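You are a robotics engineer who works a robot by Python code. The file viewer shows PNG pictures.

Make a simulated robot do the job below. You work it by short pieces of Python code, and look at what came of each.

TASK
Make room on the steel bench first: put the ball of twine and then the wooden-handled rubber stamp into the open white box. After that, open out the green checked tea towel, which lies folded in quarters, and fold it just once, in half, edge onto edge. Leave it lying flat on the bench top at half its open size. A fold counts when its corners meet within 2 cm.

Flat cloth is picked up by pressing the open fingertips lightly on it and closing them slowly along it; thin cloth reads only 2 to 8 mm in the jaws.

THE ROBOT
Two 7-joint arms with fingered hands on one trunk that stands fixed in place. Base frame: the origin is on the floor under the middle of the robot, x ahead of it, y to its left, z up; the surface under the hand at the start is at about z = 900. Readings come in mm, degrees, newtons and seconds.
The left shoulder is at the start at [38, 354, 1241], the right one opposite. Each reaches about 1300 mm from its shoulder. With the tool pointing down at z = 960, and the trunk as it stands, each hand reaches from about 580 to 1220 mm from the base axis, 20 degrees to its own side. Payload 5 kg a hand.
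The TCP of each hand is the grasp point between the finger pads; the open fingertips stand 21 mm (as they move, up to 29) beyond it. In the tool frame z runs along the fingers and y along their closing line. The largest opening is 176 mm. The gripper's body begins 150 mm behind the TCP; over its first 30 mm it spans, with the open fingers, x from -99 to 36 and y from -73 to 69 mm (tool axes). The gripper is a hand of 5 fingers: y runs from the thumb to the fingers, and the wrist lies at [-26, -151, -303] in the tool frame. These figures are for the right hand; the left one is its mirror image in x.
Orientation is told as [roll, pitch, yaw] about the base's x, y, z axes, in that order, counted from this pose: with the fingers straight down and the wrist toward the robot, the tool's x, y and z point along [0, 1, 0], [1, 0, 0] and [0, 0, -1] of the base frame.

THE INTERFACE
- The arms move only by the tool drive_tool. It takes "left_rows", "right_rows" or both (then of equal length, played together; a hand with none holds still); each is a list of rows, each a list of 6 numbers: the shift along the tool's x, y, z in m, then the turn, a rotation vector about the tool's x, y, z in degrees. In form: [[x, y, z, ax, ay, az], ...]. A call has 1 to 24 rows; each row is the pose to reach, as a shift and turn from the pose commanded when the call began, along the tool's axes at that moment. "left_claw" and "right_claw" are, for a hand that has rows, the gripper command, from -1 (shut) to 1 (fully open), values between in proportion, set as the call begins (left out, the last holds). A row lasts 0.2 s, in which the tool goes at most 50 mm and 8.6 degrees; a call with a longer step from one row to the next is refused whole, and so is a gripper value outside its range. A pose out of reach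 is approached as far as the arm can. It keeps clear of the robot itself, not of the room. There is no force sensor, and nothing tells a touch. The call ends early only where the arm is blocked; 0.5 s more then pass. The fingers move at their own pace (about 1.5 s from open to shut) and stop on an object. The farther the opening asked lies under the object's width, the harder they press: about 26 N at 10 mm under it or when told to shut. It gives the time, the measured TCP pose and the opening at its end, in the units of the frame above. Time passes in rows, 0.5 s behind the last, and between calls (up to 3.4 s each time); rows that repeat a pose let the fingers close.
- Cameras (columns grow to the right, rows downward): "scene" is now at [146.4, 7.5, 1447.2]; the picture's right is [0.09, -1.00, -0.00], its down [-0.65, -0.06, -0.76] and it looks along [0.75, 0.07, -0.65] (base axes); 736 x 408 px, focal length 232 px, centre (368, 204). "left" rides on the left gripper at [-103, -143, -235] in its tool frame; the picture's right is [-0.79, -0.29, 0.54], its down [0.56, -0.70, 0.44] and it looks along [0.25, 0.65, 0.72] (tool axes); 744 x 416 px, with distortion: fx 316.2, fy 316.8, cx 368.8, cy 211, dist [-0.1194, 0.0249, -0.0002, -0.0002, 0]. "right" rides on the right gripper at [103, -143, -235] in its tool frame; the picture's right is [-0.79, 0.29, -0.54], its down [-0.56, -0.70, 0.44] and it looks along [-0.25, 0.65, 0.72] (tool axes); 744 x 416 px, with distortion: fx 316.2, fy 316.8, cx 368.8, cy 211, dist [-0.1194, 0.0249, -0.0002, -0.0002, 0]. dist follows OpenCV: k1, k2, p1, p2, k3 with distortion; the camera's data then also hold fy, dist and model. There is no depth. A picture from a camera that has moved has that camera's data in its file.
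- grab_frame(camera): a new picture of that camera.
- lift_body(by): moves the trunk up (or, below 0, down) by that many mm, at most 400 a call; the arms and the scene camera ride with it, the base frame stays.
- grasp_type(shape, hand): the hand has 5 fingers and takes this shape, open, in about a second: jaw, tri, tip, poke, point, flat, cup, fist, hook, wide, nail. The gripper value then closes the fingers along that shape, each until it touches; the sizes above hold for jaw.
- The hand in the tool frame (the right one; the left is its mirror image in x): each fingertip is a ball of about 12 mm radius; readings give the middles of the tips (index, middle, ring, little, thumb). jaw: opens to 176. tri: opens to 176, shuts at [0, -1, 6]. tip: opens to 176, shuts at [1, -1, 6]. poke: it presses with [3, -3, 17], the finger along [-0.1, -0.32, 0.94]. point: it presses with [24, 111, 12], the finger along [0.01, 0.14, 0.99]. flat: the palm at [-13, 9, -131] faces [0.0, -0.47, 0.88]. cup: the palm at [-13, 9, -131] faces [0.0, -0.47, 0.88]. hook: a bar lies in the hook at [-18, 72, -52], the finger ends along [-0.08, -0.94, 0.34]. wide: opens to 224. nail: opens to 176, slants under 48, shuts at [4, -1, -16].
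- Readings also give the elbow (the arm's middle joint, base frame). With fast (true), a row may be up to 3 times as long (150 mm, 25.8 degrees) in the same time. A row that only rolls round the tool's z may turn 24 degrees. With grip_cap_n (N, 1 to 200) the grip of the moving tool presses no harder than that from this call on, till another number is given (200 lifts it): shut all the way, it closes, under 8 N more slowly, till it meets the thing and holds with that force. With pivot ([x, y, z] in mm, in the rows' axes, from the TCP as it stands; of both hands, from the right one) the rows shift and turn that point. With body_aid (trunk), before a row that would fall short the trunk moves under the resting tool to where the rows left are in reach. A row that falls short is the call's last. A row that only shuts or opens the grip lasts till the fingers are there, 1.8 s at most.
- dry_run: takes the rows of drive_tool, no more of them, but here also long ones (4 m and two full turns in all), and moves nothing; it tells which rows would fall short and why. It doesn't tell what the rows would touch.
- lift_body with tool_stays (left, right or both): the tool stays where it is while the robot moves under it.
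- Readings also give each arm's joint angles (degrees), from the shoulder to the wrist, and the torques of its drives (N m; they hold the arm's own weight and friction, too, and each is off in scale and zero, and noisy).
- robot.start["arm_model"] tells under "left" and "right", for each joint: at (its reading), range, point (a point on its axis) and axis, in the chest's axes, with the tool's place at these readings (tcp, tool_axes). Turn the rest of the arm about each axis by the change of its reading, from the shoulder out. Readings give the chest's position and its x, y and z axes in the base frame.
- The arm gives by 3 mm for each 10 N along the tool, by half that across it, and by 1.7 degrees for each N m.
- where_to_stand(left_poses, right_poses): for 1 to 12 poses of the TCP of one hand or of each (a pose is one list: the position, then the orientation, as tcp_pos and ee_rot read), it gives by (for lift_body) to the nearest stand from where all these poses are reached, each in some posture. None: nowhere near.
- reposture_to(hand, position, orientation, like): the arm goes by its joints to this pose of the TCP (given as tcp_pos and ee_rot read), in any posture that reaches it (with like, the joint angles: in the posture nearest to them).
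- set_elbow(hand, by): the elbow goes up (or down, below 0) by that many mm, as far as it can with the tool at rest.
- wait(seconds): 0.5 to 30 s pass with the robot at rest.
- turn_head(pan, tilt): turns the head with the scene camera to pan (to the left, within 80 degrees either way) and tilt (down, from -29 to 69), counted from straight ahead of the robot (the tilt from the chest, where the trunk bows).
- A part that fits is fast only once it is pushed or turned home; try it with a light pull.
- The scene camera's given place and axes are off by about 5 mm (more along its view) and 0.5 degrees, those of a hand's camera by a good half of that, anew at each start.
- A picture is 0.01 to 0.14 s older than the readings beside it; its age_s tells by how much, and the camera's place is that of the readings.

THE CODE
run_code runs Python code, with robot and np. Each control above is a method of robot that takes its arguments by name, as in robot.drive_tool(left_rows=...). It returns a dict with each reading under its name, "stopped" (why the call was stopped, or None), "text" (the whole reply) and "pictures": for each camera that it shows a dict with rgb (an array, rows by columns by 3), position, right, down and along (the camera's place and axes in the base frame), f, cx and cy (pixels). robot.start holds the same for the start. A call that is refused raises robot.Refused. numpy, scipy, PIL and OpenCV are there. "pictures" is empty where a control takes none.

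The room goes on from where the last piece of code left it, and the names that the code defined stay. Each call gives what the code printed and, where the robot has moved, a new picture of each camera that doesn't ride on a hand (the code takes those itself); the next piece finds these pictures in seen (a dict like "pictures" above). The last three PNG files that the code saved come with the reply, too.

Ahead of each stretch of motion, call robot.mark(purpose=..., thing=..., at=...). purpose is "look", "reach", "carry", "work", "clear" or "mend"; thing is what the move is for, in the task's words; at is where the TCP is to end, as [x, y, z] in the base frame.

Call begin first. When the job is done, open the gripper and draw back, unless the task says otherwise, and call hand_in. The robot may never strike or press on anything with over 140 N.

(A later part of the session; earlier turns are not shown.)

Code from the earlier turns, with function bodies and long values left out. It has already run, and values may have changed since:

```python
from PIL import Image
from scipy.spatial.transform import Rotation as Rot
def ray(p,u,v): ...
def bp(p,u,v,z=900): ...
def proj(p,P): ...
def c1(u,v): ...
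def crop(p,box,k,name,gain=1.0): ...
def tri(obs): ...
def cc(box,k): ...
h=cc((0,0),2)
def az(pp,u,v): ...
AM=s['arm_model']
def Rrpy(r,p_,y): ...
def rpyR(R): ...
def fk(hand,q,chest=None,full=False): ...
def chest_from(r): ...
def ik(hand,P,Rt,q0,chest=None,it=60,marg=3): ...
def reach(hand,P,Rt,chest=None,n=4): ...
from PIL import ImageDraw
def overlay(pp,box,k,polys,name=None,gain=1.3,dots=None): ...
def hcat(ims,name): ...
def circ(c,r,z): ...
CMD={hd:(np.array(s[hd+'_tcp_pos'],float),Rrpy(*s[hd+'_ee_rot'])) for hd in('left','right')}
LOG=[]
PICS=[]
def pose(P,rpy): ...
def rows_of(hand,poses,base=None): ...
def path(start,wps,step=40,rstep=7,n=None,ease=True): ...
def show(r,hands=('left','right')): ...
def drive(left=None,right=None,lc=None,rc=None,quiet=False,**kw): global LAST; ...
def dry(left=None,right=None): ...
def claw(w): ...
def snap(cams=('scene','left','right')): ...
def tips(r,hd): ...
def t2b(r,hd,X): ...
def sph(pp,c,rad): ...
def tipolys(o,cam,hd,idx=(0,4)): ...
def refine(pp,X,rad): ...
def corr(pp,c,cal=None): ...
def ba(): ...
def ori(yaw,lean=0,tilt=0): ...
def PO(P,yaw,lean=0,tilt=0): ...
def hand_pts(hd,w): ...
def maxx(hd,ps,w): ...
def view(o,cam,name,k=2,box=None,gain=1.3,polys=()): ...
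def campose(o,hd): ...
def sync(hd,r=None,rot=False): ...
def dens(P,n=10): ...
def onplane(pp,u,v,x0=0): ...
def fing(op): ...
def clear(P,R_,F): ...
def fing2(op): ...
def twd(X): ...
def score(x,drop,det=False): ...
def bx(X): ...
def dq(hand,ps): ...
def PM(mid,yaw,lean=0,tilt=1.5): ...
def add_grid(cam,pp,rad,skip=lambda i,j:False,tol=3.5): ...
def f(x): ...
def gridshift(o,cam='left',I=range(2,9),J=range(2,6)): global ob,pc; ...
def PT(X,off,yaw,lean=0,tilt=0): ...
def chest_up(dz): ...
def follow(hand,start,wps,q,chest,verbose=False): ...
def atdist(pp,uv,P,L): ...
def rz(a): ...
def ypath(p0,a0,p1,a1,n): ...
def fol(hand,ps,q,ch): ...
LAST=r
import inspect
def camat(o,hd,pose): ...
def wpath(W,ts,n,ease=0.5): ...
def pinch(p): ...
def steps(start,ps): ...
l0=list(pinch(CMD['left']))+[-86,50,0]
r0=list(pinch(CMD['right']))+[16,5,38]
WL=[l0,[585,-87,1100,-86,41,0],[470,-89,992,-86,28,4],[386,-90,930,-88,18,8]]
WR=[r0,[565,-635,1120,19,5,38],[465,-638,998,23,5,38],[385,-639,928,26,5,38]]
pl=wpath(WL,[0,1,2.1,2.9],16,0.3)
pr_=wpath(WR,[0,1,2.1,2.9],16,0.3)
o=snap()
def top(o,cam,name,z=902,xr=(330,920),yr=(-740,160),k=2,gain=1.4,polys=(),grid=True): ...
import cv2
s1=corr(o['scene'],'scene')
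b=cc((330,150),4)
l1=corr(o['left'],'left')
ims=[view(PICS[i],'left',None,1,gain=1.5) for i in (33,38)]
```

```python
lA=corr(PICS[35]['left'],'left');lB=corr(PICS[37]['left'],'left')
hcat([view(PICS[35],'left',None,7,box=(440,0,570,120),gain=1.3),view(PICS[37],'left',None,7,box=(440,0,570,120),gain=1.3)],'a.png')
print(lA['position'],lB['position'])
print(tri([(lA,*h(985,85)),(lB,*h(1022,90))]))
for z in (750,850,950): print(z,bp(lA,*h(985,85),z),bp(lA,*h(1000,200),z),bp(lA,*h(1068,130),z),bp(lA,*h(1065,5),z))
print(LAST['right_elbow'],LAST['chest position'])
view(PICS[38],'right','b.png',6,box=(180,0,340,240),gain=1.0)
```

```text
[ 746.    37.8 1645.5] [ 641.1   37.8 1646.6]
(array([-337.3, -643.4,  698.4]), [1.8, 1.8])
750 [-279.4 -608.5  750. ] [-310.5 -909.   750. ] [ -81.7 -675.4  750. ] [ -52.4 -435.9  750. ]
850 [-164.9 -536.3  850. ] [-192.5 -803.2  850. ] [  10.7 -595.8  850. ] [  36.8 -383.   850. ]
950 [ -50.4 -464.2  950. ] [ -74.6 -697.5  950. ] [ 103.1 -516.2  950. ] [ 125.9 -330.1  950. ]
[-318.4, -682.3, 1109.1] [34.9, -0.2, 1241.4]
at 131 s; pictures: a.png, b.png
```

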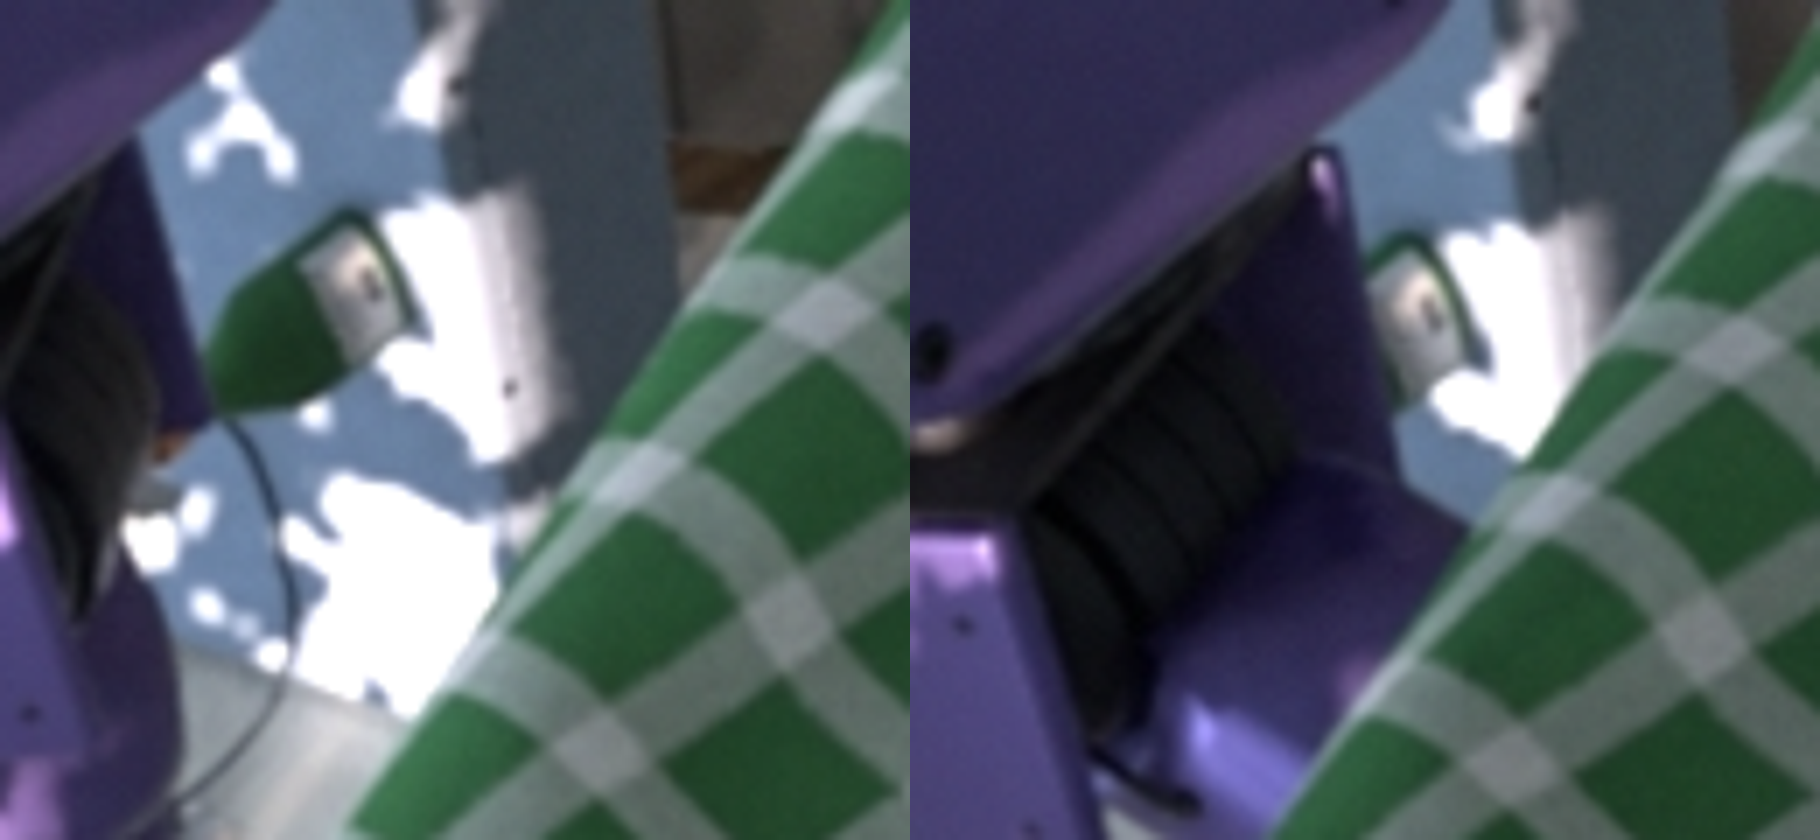

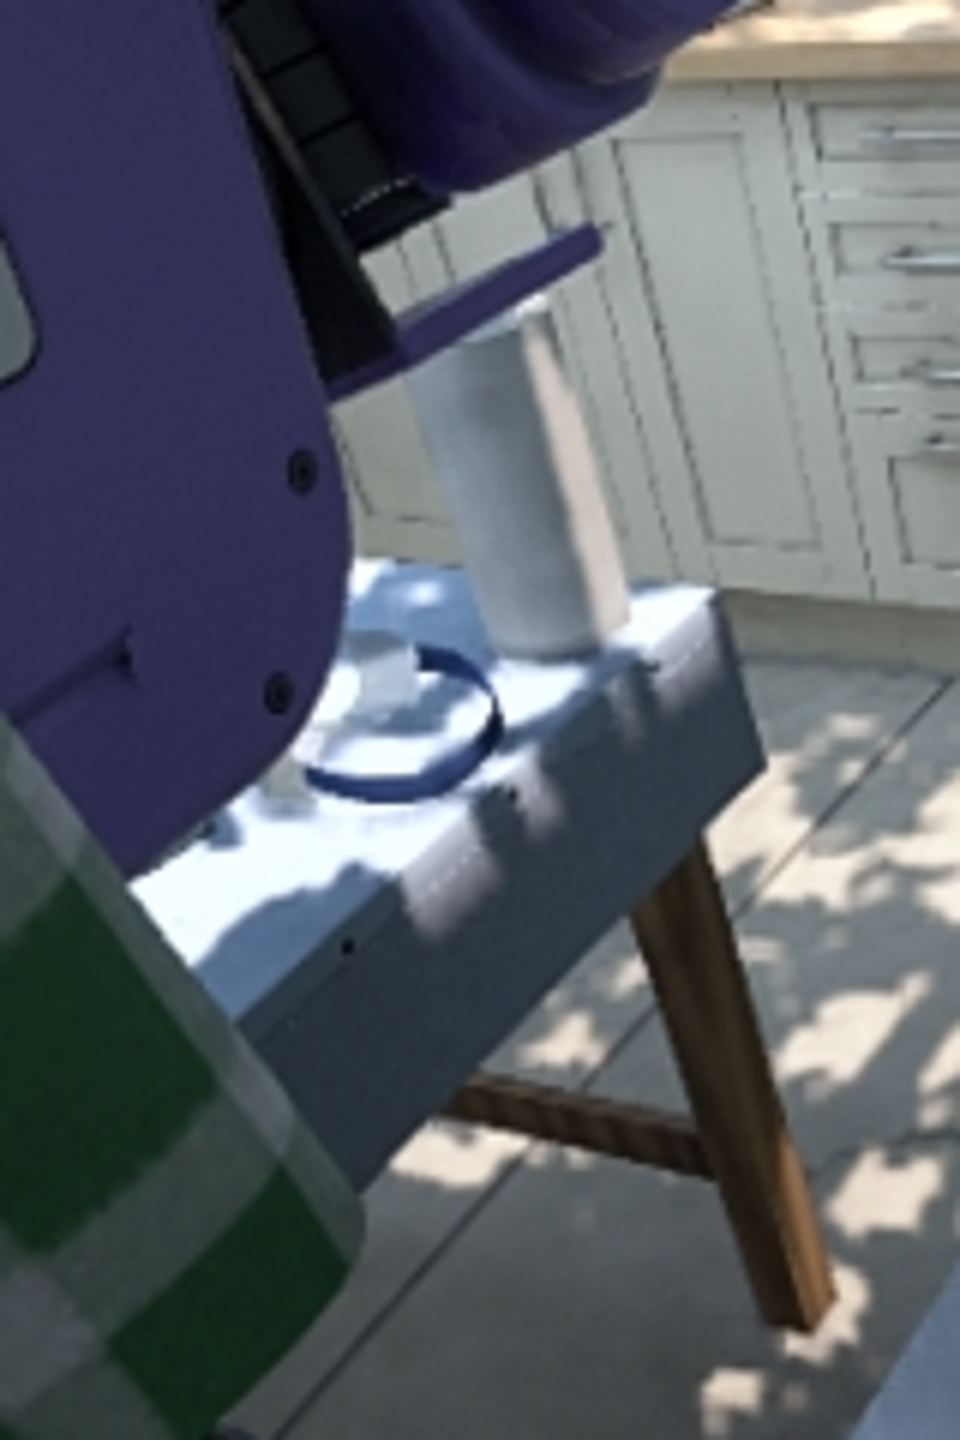

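```python
qL=np.array(LAST['left_joint angles']);qR=np.array(LAST['right_joint angles'])
def seq(hd,q,H,W,verbose=True):
    c=chest_up(H);out=[]
    cur=W[0]
    for nxt in W[1:]:
        ps=wpath([cur,nxt],[0,1],8,0)
        q,w,pts=fol(hd,ps,q,c);cur=nxt
        out.append((np.round(q).astype(int).tolist(),round(w,3),pts[3].round().tolist()))
    return out
for H in (120,200):
    l0=list(pinch(CMD['left']))+[-88,18,8];r0=list(pinch(CMD['right']))+[26,5,38]
    l0[2]+=H;r0[2]+=H
    for gl in [(-45,15,50),(-60,20,45),(-30,10,45)]:
        print(H,gl)
        for x in seq('left',qL,H,[l0,[650,-90,911,-50,5,1.5],[384,-38,899,*gl],[600,-38,1120,-20,10,15],[812,-38,925,-10,10,-10]]): print('   ',x)
    for gr in [(15,0,45)]:
        print(H,'right',gr)
        for x in seq('right',qR,H,[r0,[660,-590,911,20,0,1.5],[384,-655,899,*gr],[600,-655,1120,10,0,15],[812,-655,925,5,0,-10]]): print('   ',x)
print(AM['left']['range'])
```

```text
120 (-45, 15, 50)
    ([92, 19, -104, 111, 46, -55, 57], np.float64(0.0), [537.0, 480.0, 1327.0])
    ([53, 23, -130, 136, -63, -96, 83], np.float64(0.0), [389.0, 523.0, 1030.0])
    ([79, 12, -75, 130, 28, -113, 71], np.float64(0.038), [532.0, 423.0, 1231.0])
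    ([74, 6, -74, 80, 40, -92, 53], np.float64(0.0), [526.0, 369.0, 1195.0])
120 (-60, 20, 45)
    ([92, 19, -104, 111, 46, -55, 57], np.float64(0.0), [537.0, 480.0, 1327.0])
    ([56, 32, -126, 140, -59, -77, 79], np.float64(0.0), [381.0, 595.0, 1069.0])
    ([83, 13, -78, 130, 32, -111, 75], np.float64(0.085), [539.0, 432.0, 1267.0])
    ([78, 6, -79, 80, 44, -90, 56], np.float64(0.0), [533.0, 375.0, 1219.0])
120 (-30, 10, 45)
    ([92, 19, -104, 111, 46, -55, 57], np.float64(0.0), [537.0, 480.0, 1327.0])
    ([53, 13, -128, 135, -53, -114, 82], np.float64(0.0), [407.0, 436.0, 1015.0])
    ([30, -20, -43, 130, -28, -113, 2], np.float64(0.001), [273.0, 160.0, 954.0])
    ([44, -22, -23, 80, -19, -100, 10], np.float64(0.0), [368.0, 154.0, 1026.0])
120 right (15, 0, 45)
    ([53, 87, -64, 115, 72, -38, 14], np.float64(0.002), [111.0, -851.0, 1331.0])
    ([109, 143, -140, 121, 2, 30, 46], np.float64(0.001), [-313.0, -672.0, 1241.0])
    ([19, 129, -41, 127, 34, -1, 79], np.float64(0.002), [11.0, -759.0, 1651.0])
    ([-47, 146, -2, 86, -8, 15, 150], np.float64(0.0), [401.0, -636.0, 1586.0])
200 (-45, 15, 50)
    ([85, 18, -107, 107, 39, -53, 58], np.float64(0.0), [531.0, 473.0, 1350.0])
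    ([44, 27, -125, 126, -70, -86, 87], np.float64(0.0), [326.0, 556.0, 1072.0])
    ([61, 11, -71, 130, 10, -112, 58], np.float64(0.0), [471.0, 415.0, 1171.0])
    ([62, 3, -65, 77, 25, -91, 46], np.float64(0.0), [482.0, 344.0, 1182.0])
200 (-60, 20, 45)
    ([85, 18, -107, 107, 39, -53, 58], np.float64(0.0), [531.0, 473.0, 1350.0])
    ([48, 34, -122, 130, -66, -70, 84], np.float64(0.0), [330.0, 611.0, 1112.0])
    ([62, 11, -72, 130, 11, -112, 60], np.float64(0.0), [476.0, 418.0, 1180.0])
    ([63, 3, -66, 77, 27, -91, 47], np.float64(0.0), [485.0, 347.0, 1188.0])
200 (-30, 10, 45)
    ([85, 18, -107, 107, 39, -53, 58], np.float64(0.0), [531.0, 473.0, 1350.0])
    ([46, 17, -127, 126, -58, -105, 87], np.float64(0.0), [356.0, 474.0, 1060.0])
    ([64, 12, -74, 130, 13, -112, 62], np.float64(0.0), [484.0, 424.0, 1196.0])
    ([64, 4, -68, 77, 29, -90, 48], np.float64(0.0), [491.0, 352.0, 1198.0])
200 right (15, 0, 45)
    ([52, 84, -72, 111, 66, -31, 17], np.float64(0.002), [130.0, -846.0, 1388.0])
    ([73, 104, -145, 113, 69, 63, -11], np.float64(0.002), [-47.0, -844.0, 1449.0])
    ([14, 122, -43, 127, 158, 7, -51], np.float64(0.002), [42.0, -791.0, 1685.0])
    ([-56, 143, 3, 83, 163, -11, -25], np.float64(0.0), [419.0, -655.0, 1604.0])
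[[-66.0, 170.0], [-23.0, 147.0], [-147.0, 147.0], [2.0, 144.0], [-164.0, 164.0], [-115.0, 115.0], [-172.0, 172.0]]
at 131 s; pictures: none, as the robot has not moved
```

```python
sync('left');sync('right')
robot.mark(purpose='clear',thing='tea towel, let go of the left corner',at=[388,-87,1115])
P,R_=CMD['left']
r=drive(left=[(P+[1,0,2],R_),(P+[2,0,5],R_),(P+[4,0,10],R_)],lc=claw(56))
r=robot.lift_body(by=170,tool_stays='right');LAST=r;LOG.append(r)
show(r,('left','right'));sync('left');sync('right')
o=snap()
view(o,'scene','s.png',4,box=(330,180,736,408),gain=1.4)
view(o,'left','l.png',2,gain=1.4)
view(o,'right','r.png',2,gain=1.4)
```

```text
t 132.5 stopped None
  left [387.1, -88.7, 945.7] [17.8, -7.8, -88.0] err [-0.6 -1.7 -0.7] w 53.8 q [103.7, 20.8, -100.4, 144.5, 42.8, -56.4, 48.8] elbow [509.3, 497.8, 1317.4]
    tips [[-0.3, 39.9, 7.3], [15.8, -6.4, -82.6], [43.9, -11.3, -98.6], [63.9, -12.3, -111.2], [-0.5, -41.4, 4.9]]
t 135.9 stopped None
  left [387.1, -87.9, 1115.4] [17.7, -7.9, -88.0] err [ -0.6  -0.9 169. ] w 55.7 q [79.1, 22.5, -84.1, 143.5, 46.2, -69.8, 30.6] elbow [488.5, 514.7, 1321.3]
    tips [[-0.4, 41.0, 7.2], [14.3, -7.9, -81.6], [44.5, -11.4, -97.4], [64.0, -14.1, -108.6], [0.0, -43.1, 4.5]]
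  right [385.2, -639.2, 932.2] [5.0, -38.3, 26.4] err [ 0.  -0.8 -0.5] w 0.2 q [121.3, 144.3, -136.0, 114.3, 138.2, -45.4, -89.5] elbow [-301.0, -667.5, 1191.8]
    tips [[2.7, 7.4, 8.5], [-14.8, -3.7, -102.9], [-43.5, -7.4, -115.7], [-65.2, -8.4, -123.2], [0.1, -14.2, 6.5]]
at 137 s; pictures: scene, s.png, l.png, r.png
```

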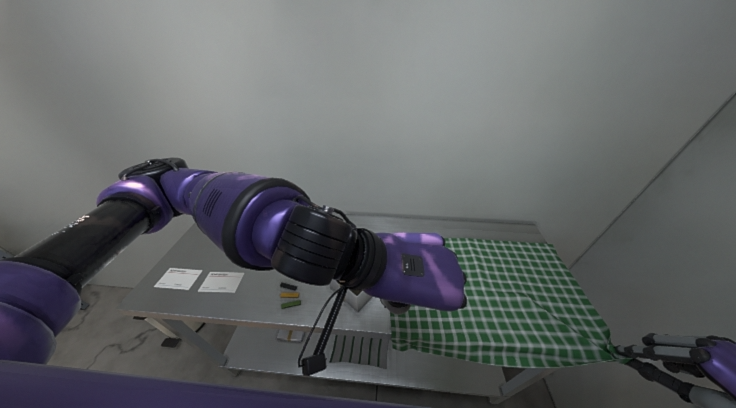

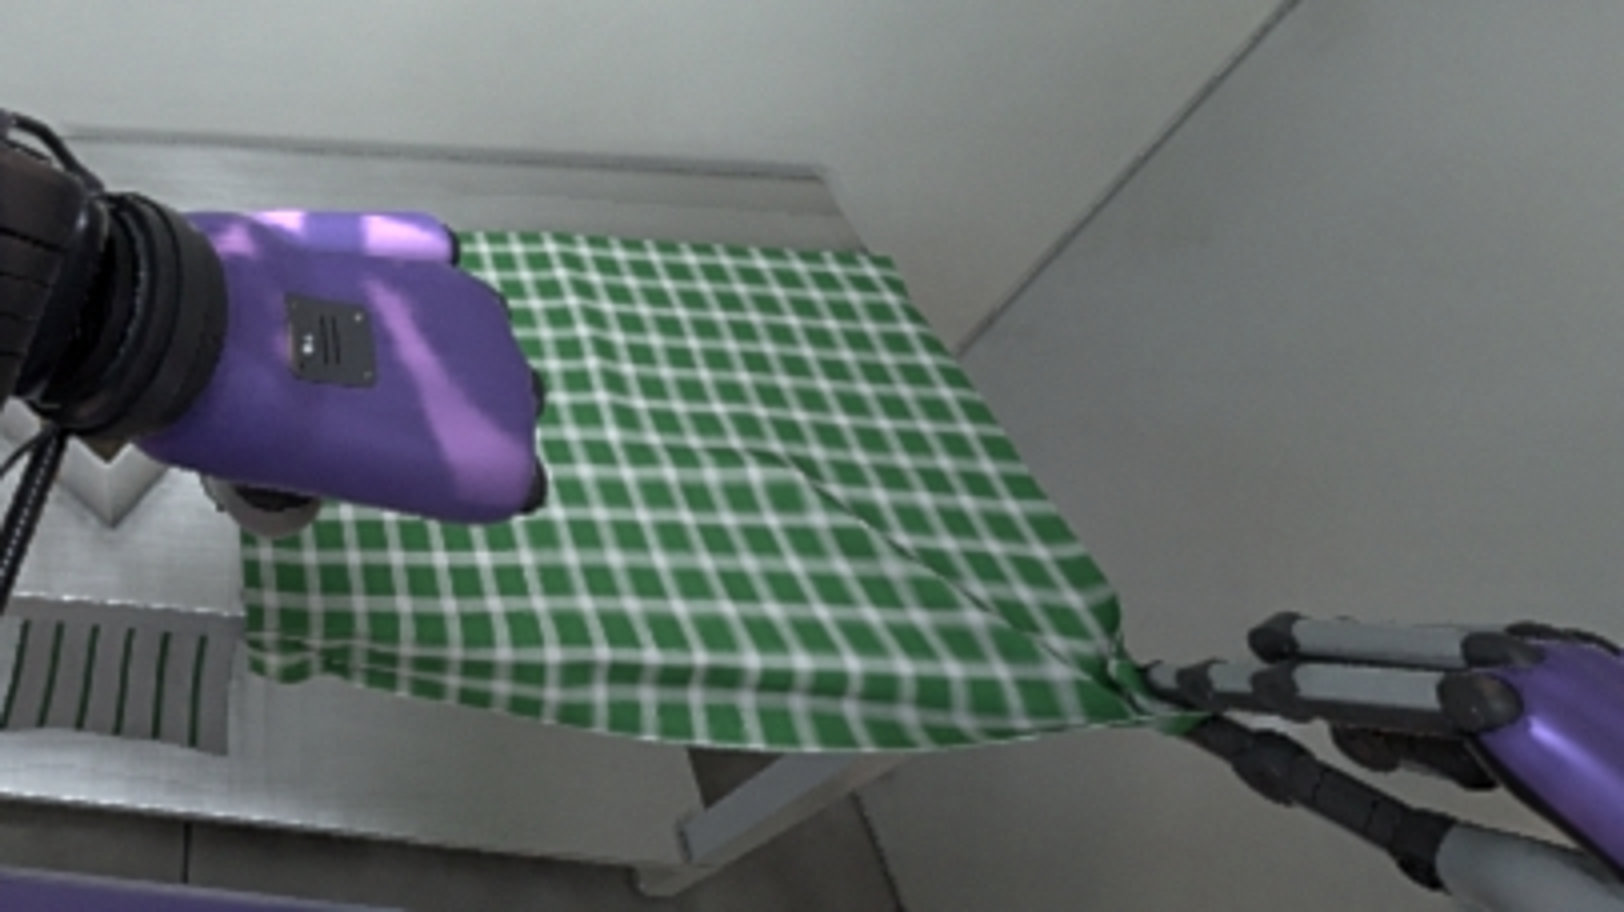

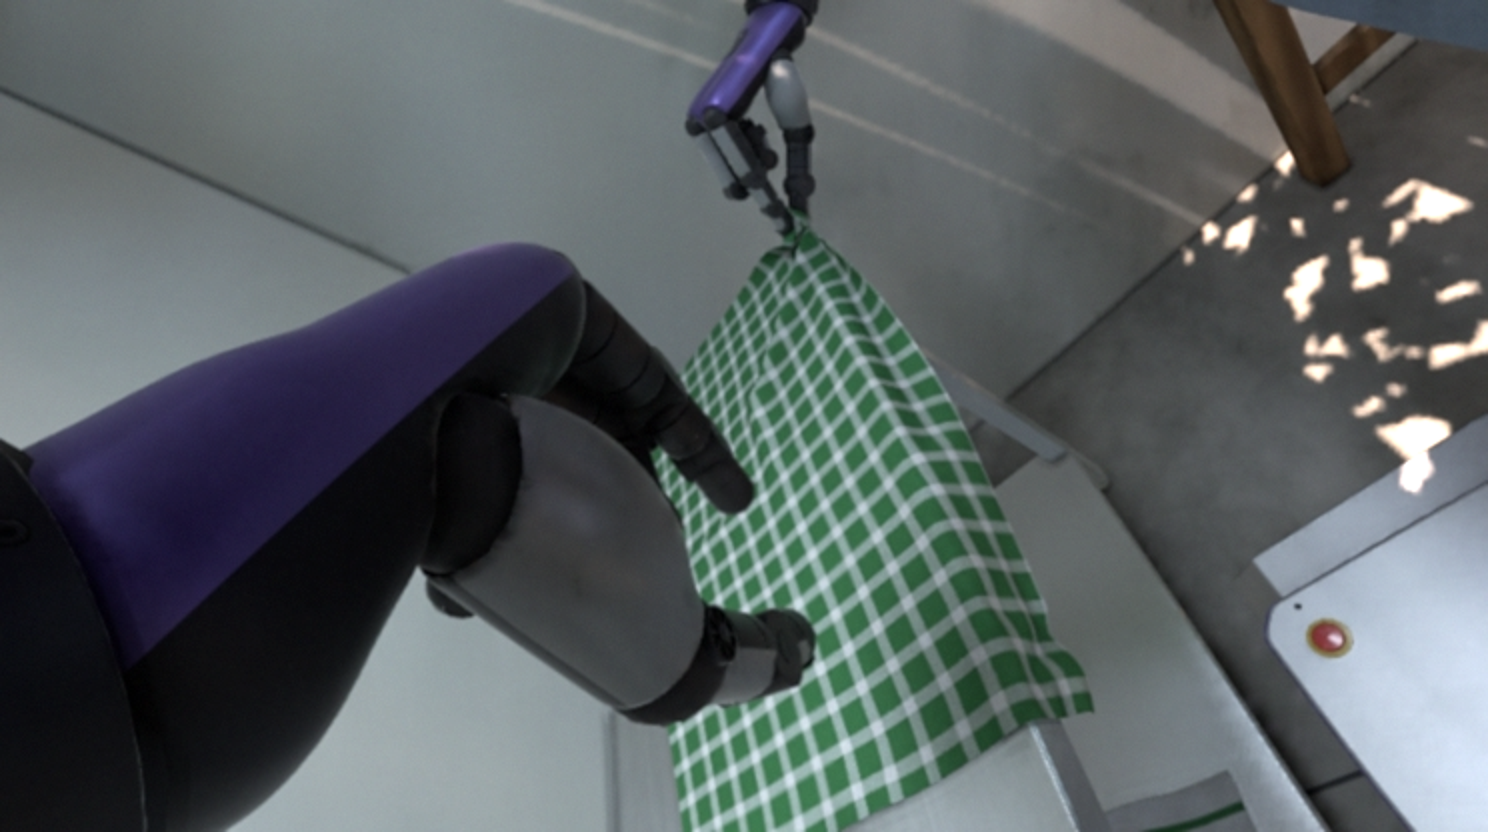

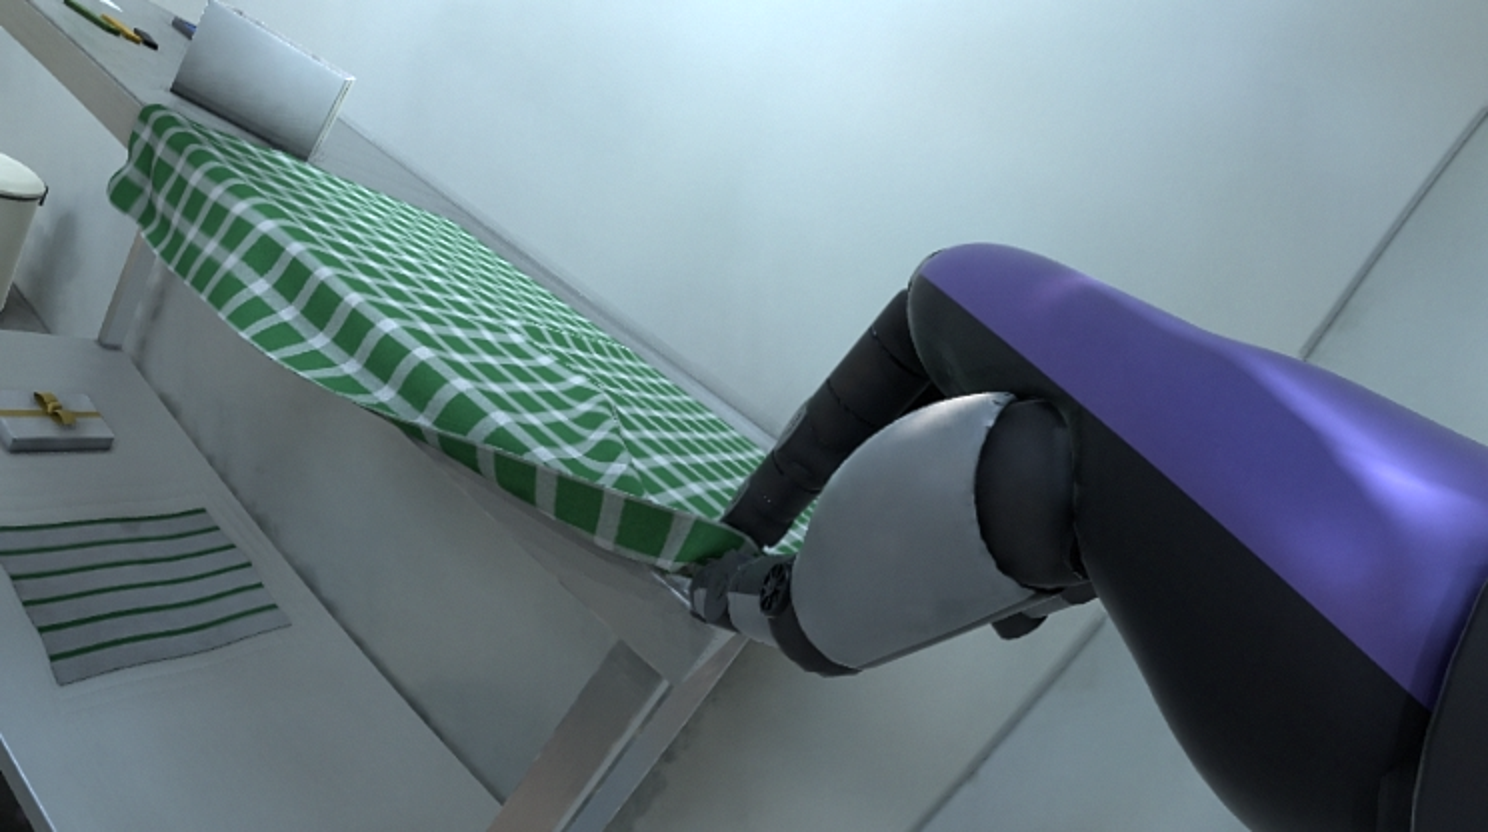

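```python
l0=list(pinch(CMD['left']))+[-88,18,8];r0=list(pinch(CMD['right']))+[26,5,38]
WL=[l0,[430,-90,1105,-85,16,7],[520,-98,1075,-76,11,5],[650,-108,980,-63,3,2],[690,-110,920,-60,0,1.5]]
WR=[r0,[385,-684,938,26,5,38],[450,-680,990,25,4,28],[630,-595,975,21,1,8],[690,-575,920,20,0,1.5]]
pl=wpath(WL,[0,0.24,0.45,0.8,1],16,0.3);pr_=wpath(WR,[0,0.24,0.45,0.8,1],16,0.3)
print(steps(CMD['left'],pl),steps(CMD['right'],pr_));print([pinch(p).round().tolist() for p in pr_])
print(robot.dry_run(left_rows=rows_of('left',pl),right_rows=rows_of('right',pr_))['text'][:900])
```

```text
(np.float64(36.5), np.float64(3.9)) (np.float64(47.2), np.float64(4.7))
[[387.0, -651.0, 928.0], [386.0, -665.0, 929.0], [385.0, -677.0, 932.0], [385.0, -684.0, 937.0], [391.0, -684.0, 947.0], [412.0, -683.0, 970.0], [441.0, -681.0, 989.0], [472.0, -675.0, 990.0], [510.0, -658.0, 988.0], [551.0, -636.0, 985.0], [589.0, -615.0, 981.0], [621.0, -599.0, 977.0], [645.0, -590.0, 969.0], [664.0, -583.0, 955.0], [679.0, -578.0, 937.0], [690.0, -575.0, 920.0]]
every row is in reach
left fingertips at the last pose, as now bent (base frame): [[710.0, -147.0, 920.0], [698.0, -96.0, 1008.0], [721.0, -77.0, 1023.0], [737.0, -65.0, 1035.0], [669.0, -74.0, 920.0]]
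right fingertips at the last pose, as now bent (base frame): [[697.0, -568.0, 921.0], [688.0, -591.0, 1031.0], [694.0, -620.0, 1043.0], [700.0, -640.0, 1051.0], [676.0, -579.0, 922.0]]
at 138 s; pictures: scene
```

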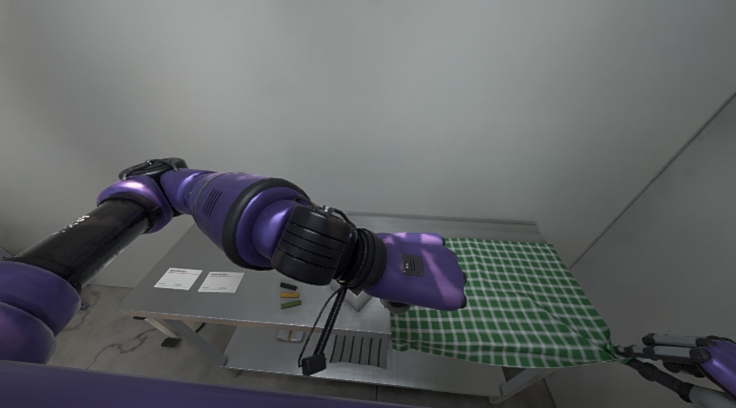

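```python
robot.mark(purpose='reach',thing='tea towel, to slide it back onto the bench',at=[690,-575,926])
r=drive(left=[CMD['left']]+pl,right=[CMD['right']]+pr_,rc=claw(56))
o=snap()
print(tips(o['r'],'left')[[0,4]],tips(o['r'],'right')[[0,4]])
view(o,'scene','s.png',4,box=(330,180,736,408),gain=1.4)
top(o,'scene','t.png',xr=(300,900))
view(o,'right','r.png',2,gain=1.2)
```

```text
t 143.5 stopped None
  left [692.0, -111.8, 923.3] [0.0, -1.3, -60.2] err [ 1.8 -1.5 -2.9] w 55.7 q [70.3, 18.8, -85.2, 96.4, 57.1, -53.5, 20.8] elbow [479.5, 478.7, 1242.4]
    tips [[-0.4, 41.0, 7.2], [14.3, -7.9, -81.6], [44.5, -11.4, -97.4], [64.0, -14.1, -108.6], [0.0, -43.1, 4.5]]
  right [689.1, -572.3, 927.5] [-0.1, -2.0, 19.8] err [-1.2  2.6  1.3] w 53.9 q [95.3, 80.0, -116.6, 109.7, 68.9, -30.5, 20.4] elbow [144.0, -841.9, 1400.3]
    tips [[-0.4, 40.2, 6.8], [-15.3, -4.8, -82.2], [-44.4, -12.4, -97.0], [-63.9, -15.3, -108.3], [-0.3, -41.7, 5.2]]
[[ 712.1 -147.7  917. ]
 [ 670.6  -74.5  917.8]] [[ 727.3 -559.   922.1]
 [ 650.2 -586.6  920.8]]
at 143 s; pictures: scene, s.png, t.png, r.png
```

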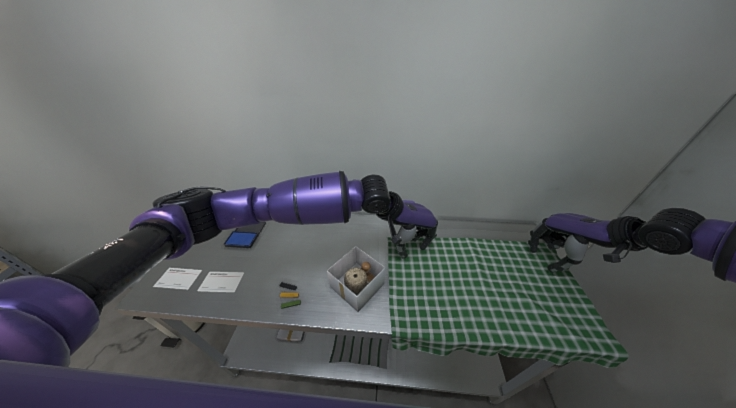

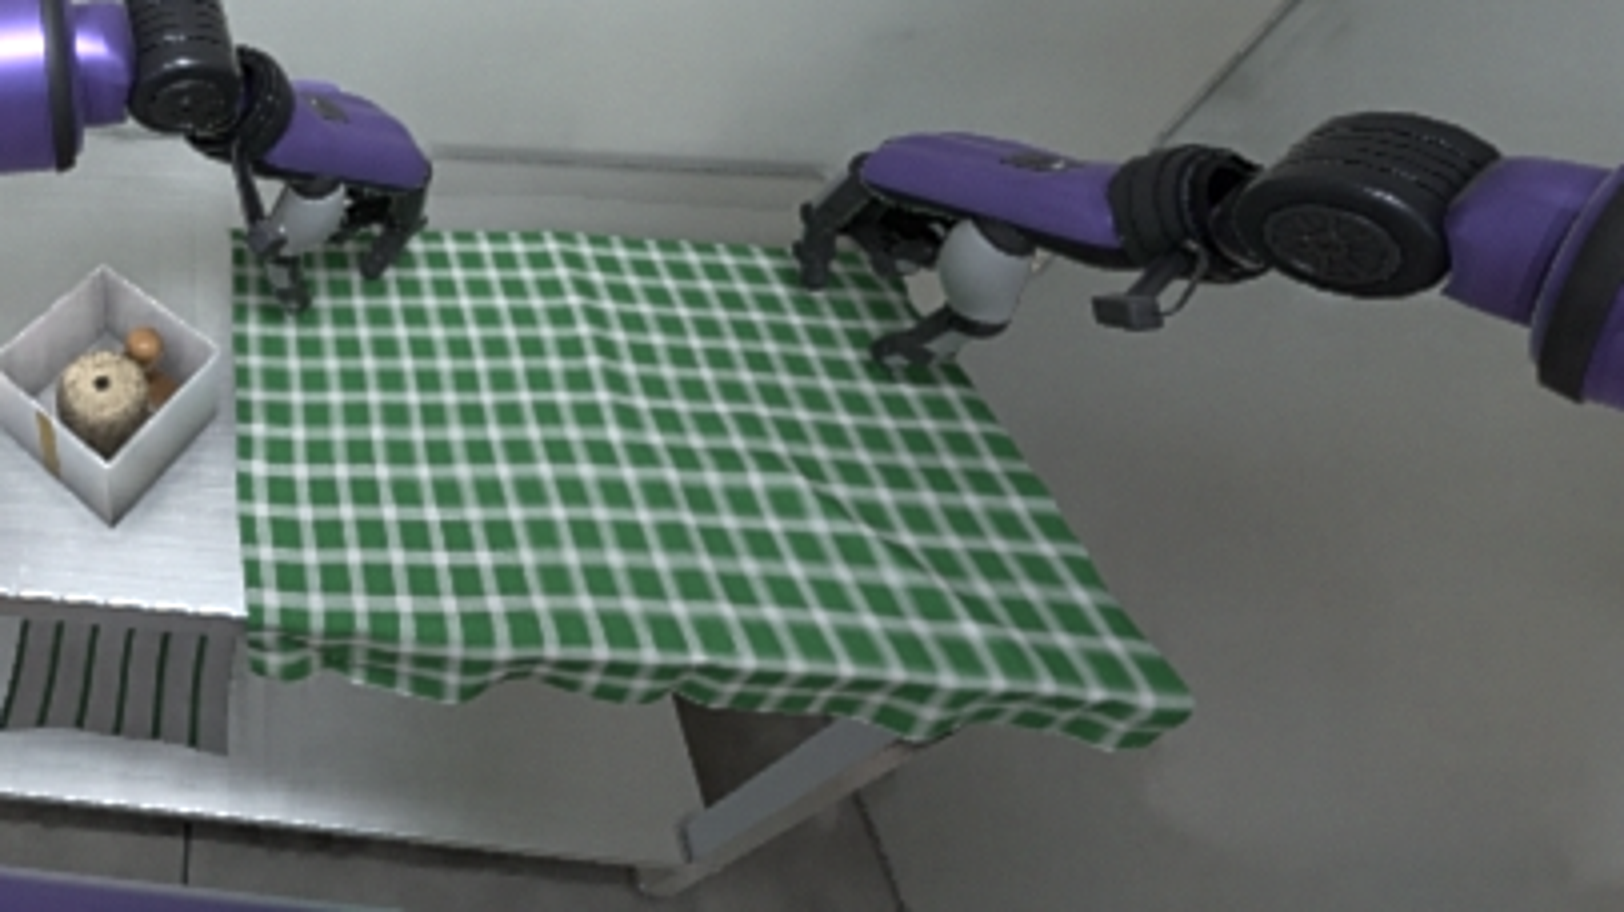

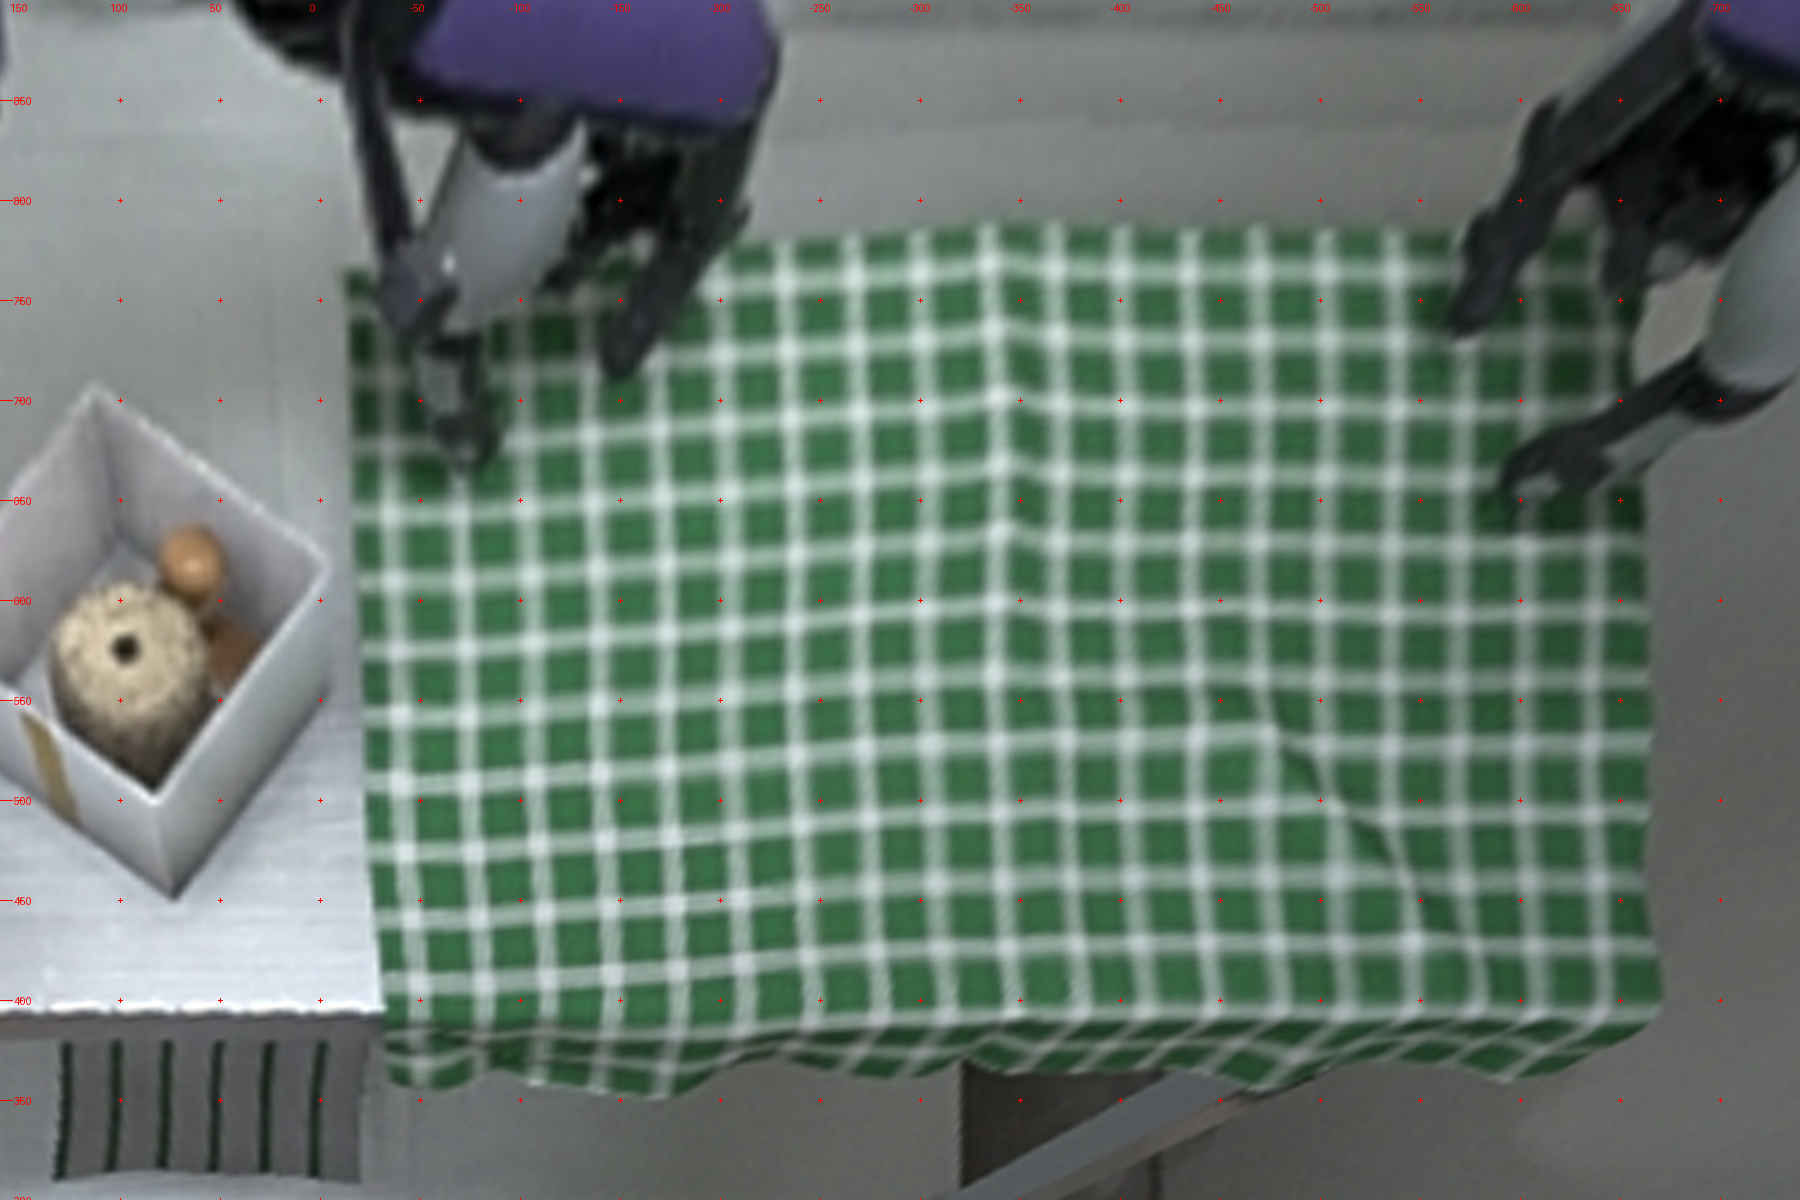

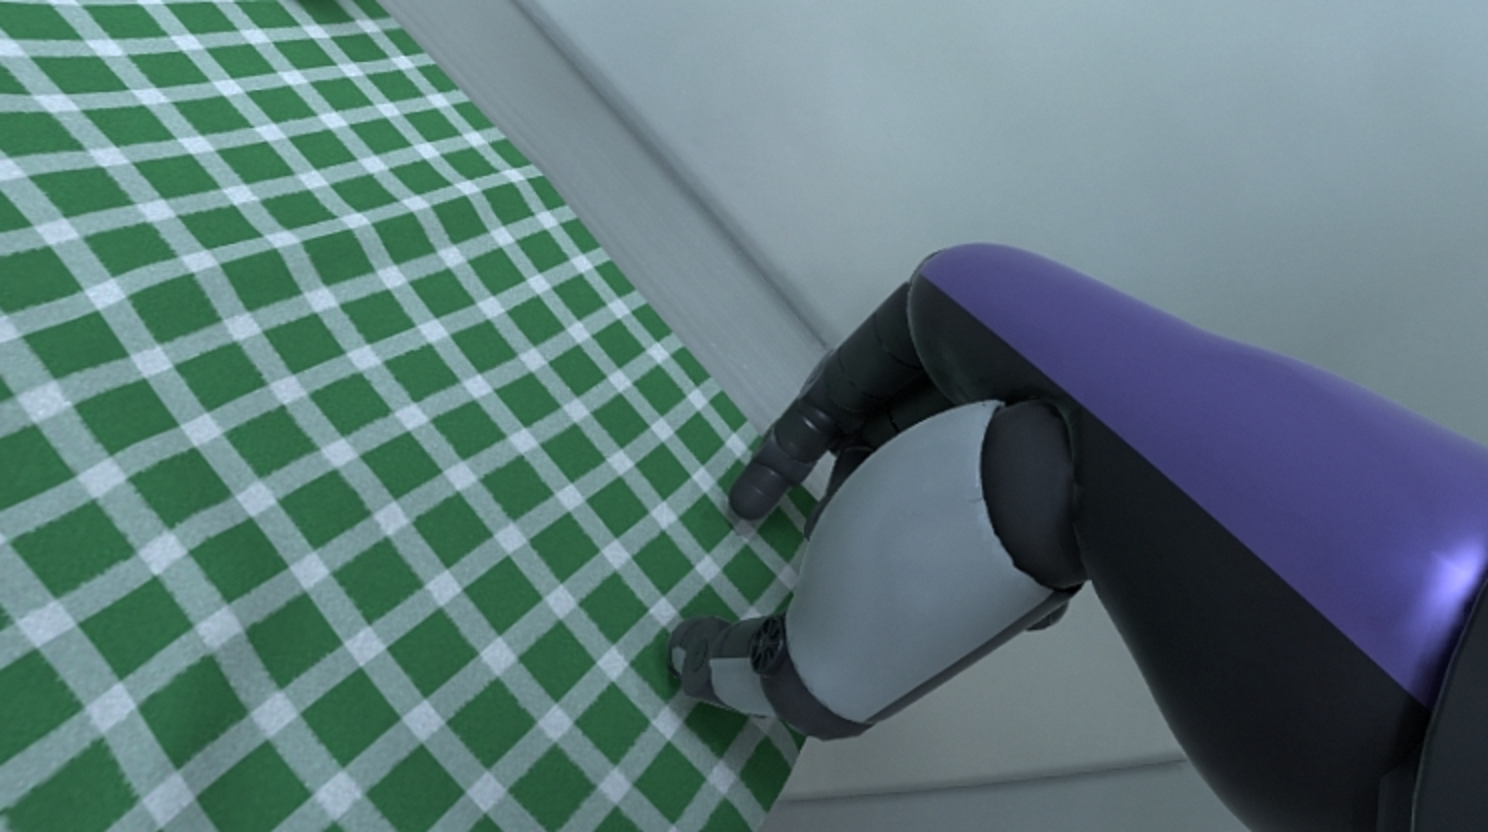

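```python
sync('left');sync('right')
tl=tips(o['r'],'left')[[0,4]].mean(0);tr=tips(o['r'],'right')[[0,4]].mean(0)
def shift(hd,d,dyaw=0):
    P,R_=CMD[hd];c=pinch(CMD[hd]);Q=Rot.from_euler('z',dyaw,degrees=True).as_matrix()
    return (c+np.array(d,float)+Q@(P-c),Q@R_)
dl=909.5-tl[2];dr=909.5-tr[2]
u=[0.12,0.33,0.57,0.8,0.94,1]
pl=[shift('left',(0,0,dl*0.6)),shift('left',(0,0,dl))]+[shift('left',(60*t,1*t,dl),-2.5*t) for t in u]
pr_=[shift('right',(0,0,dr*0.6)),shift('right',(0,0,dr))]+[shift('right',(42*t,-1*t,dr)) for t in u]
robot.mark(purpose='work',thing='tea towel, slide it back onto the bench',at=[float(x) for x in pr_[-1][0].round()])
r=drive(left=pl,right=pr_)
o=snap()
print(tips(o['r'],'left')[[0,4]],tips(o['r'],'right')[[0,4]])
view(o,'scene','s.png',4,box=(330,180,736,408),gain=1.4)
top(o,'scene','t.png',xr=(300,900))
```

```text
t 145.5 stopped None
  left [750.2, -111.1, 921.1] [-0.5, -0.8, -62.5] err [-1.8 -0.3  5.7] w 56.4 q [71.6, 16.1, -84.5, 85.6, 66.5, -50.6, 8.1] elbow [486.4, 457.5, 1255.0]
    tips [[-0.4, 41.0, 7.2], [14.3, -7.9, -81.6], [44.5, -11.4, -97.4], [64.0, -14.1, -108.6], [0.0, -42.3, 5.4]]
  right [732.6, -575.6, 921.1] [0.2, -1.0, 20.0] err [ 1.5 -2.3  5.6] w 56.0 q [94.0, 74.9, -115.5, 103.0, 74.1, -30.0, 16.9] elbow [186.1, -828.4, 1405.8]
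    tips [[-0.4, 40.2, 6.8], [-15.3, -4.8, -82.2], [-44.4, -12.4, -97.0], [-63.9, -15.3, -108.3], [-0.2, -41.1, 5.6]]
[[ 768.8 -147.8  914.5]
 [ 730.7  -73.7  915.1]] [[ 770.6 -562.2  915. ]
 [ 694.1 -589.8  914.8]]
at 146 s; pictures: scene, s.png, t.png
```

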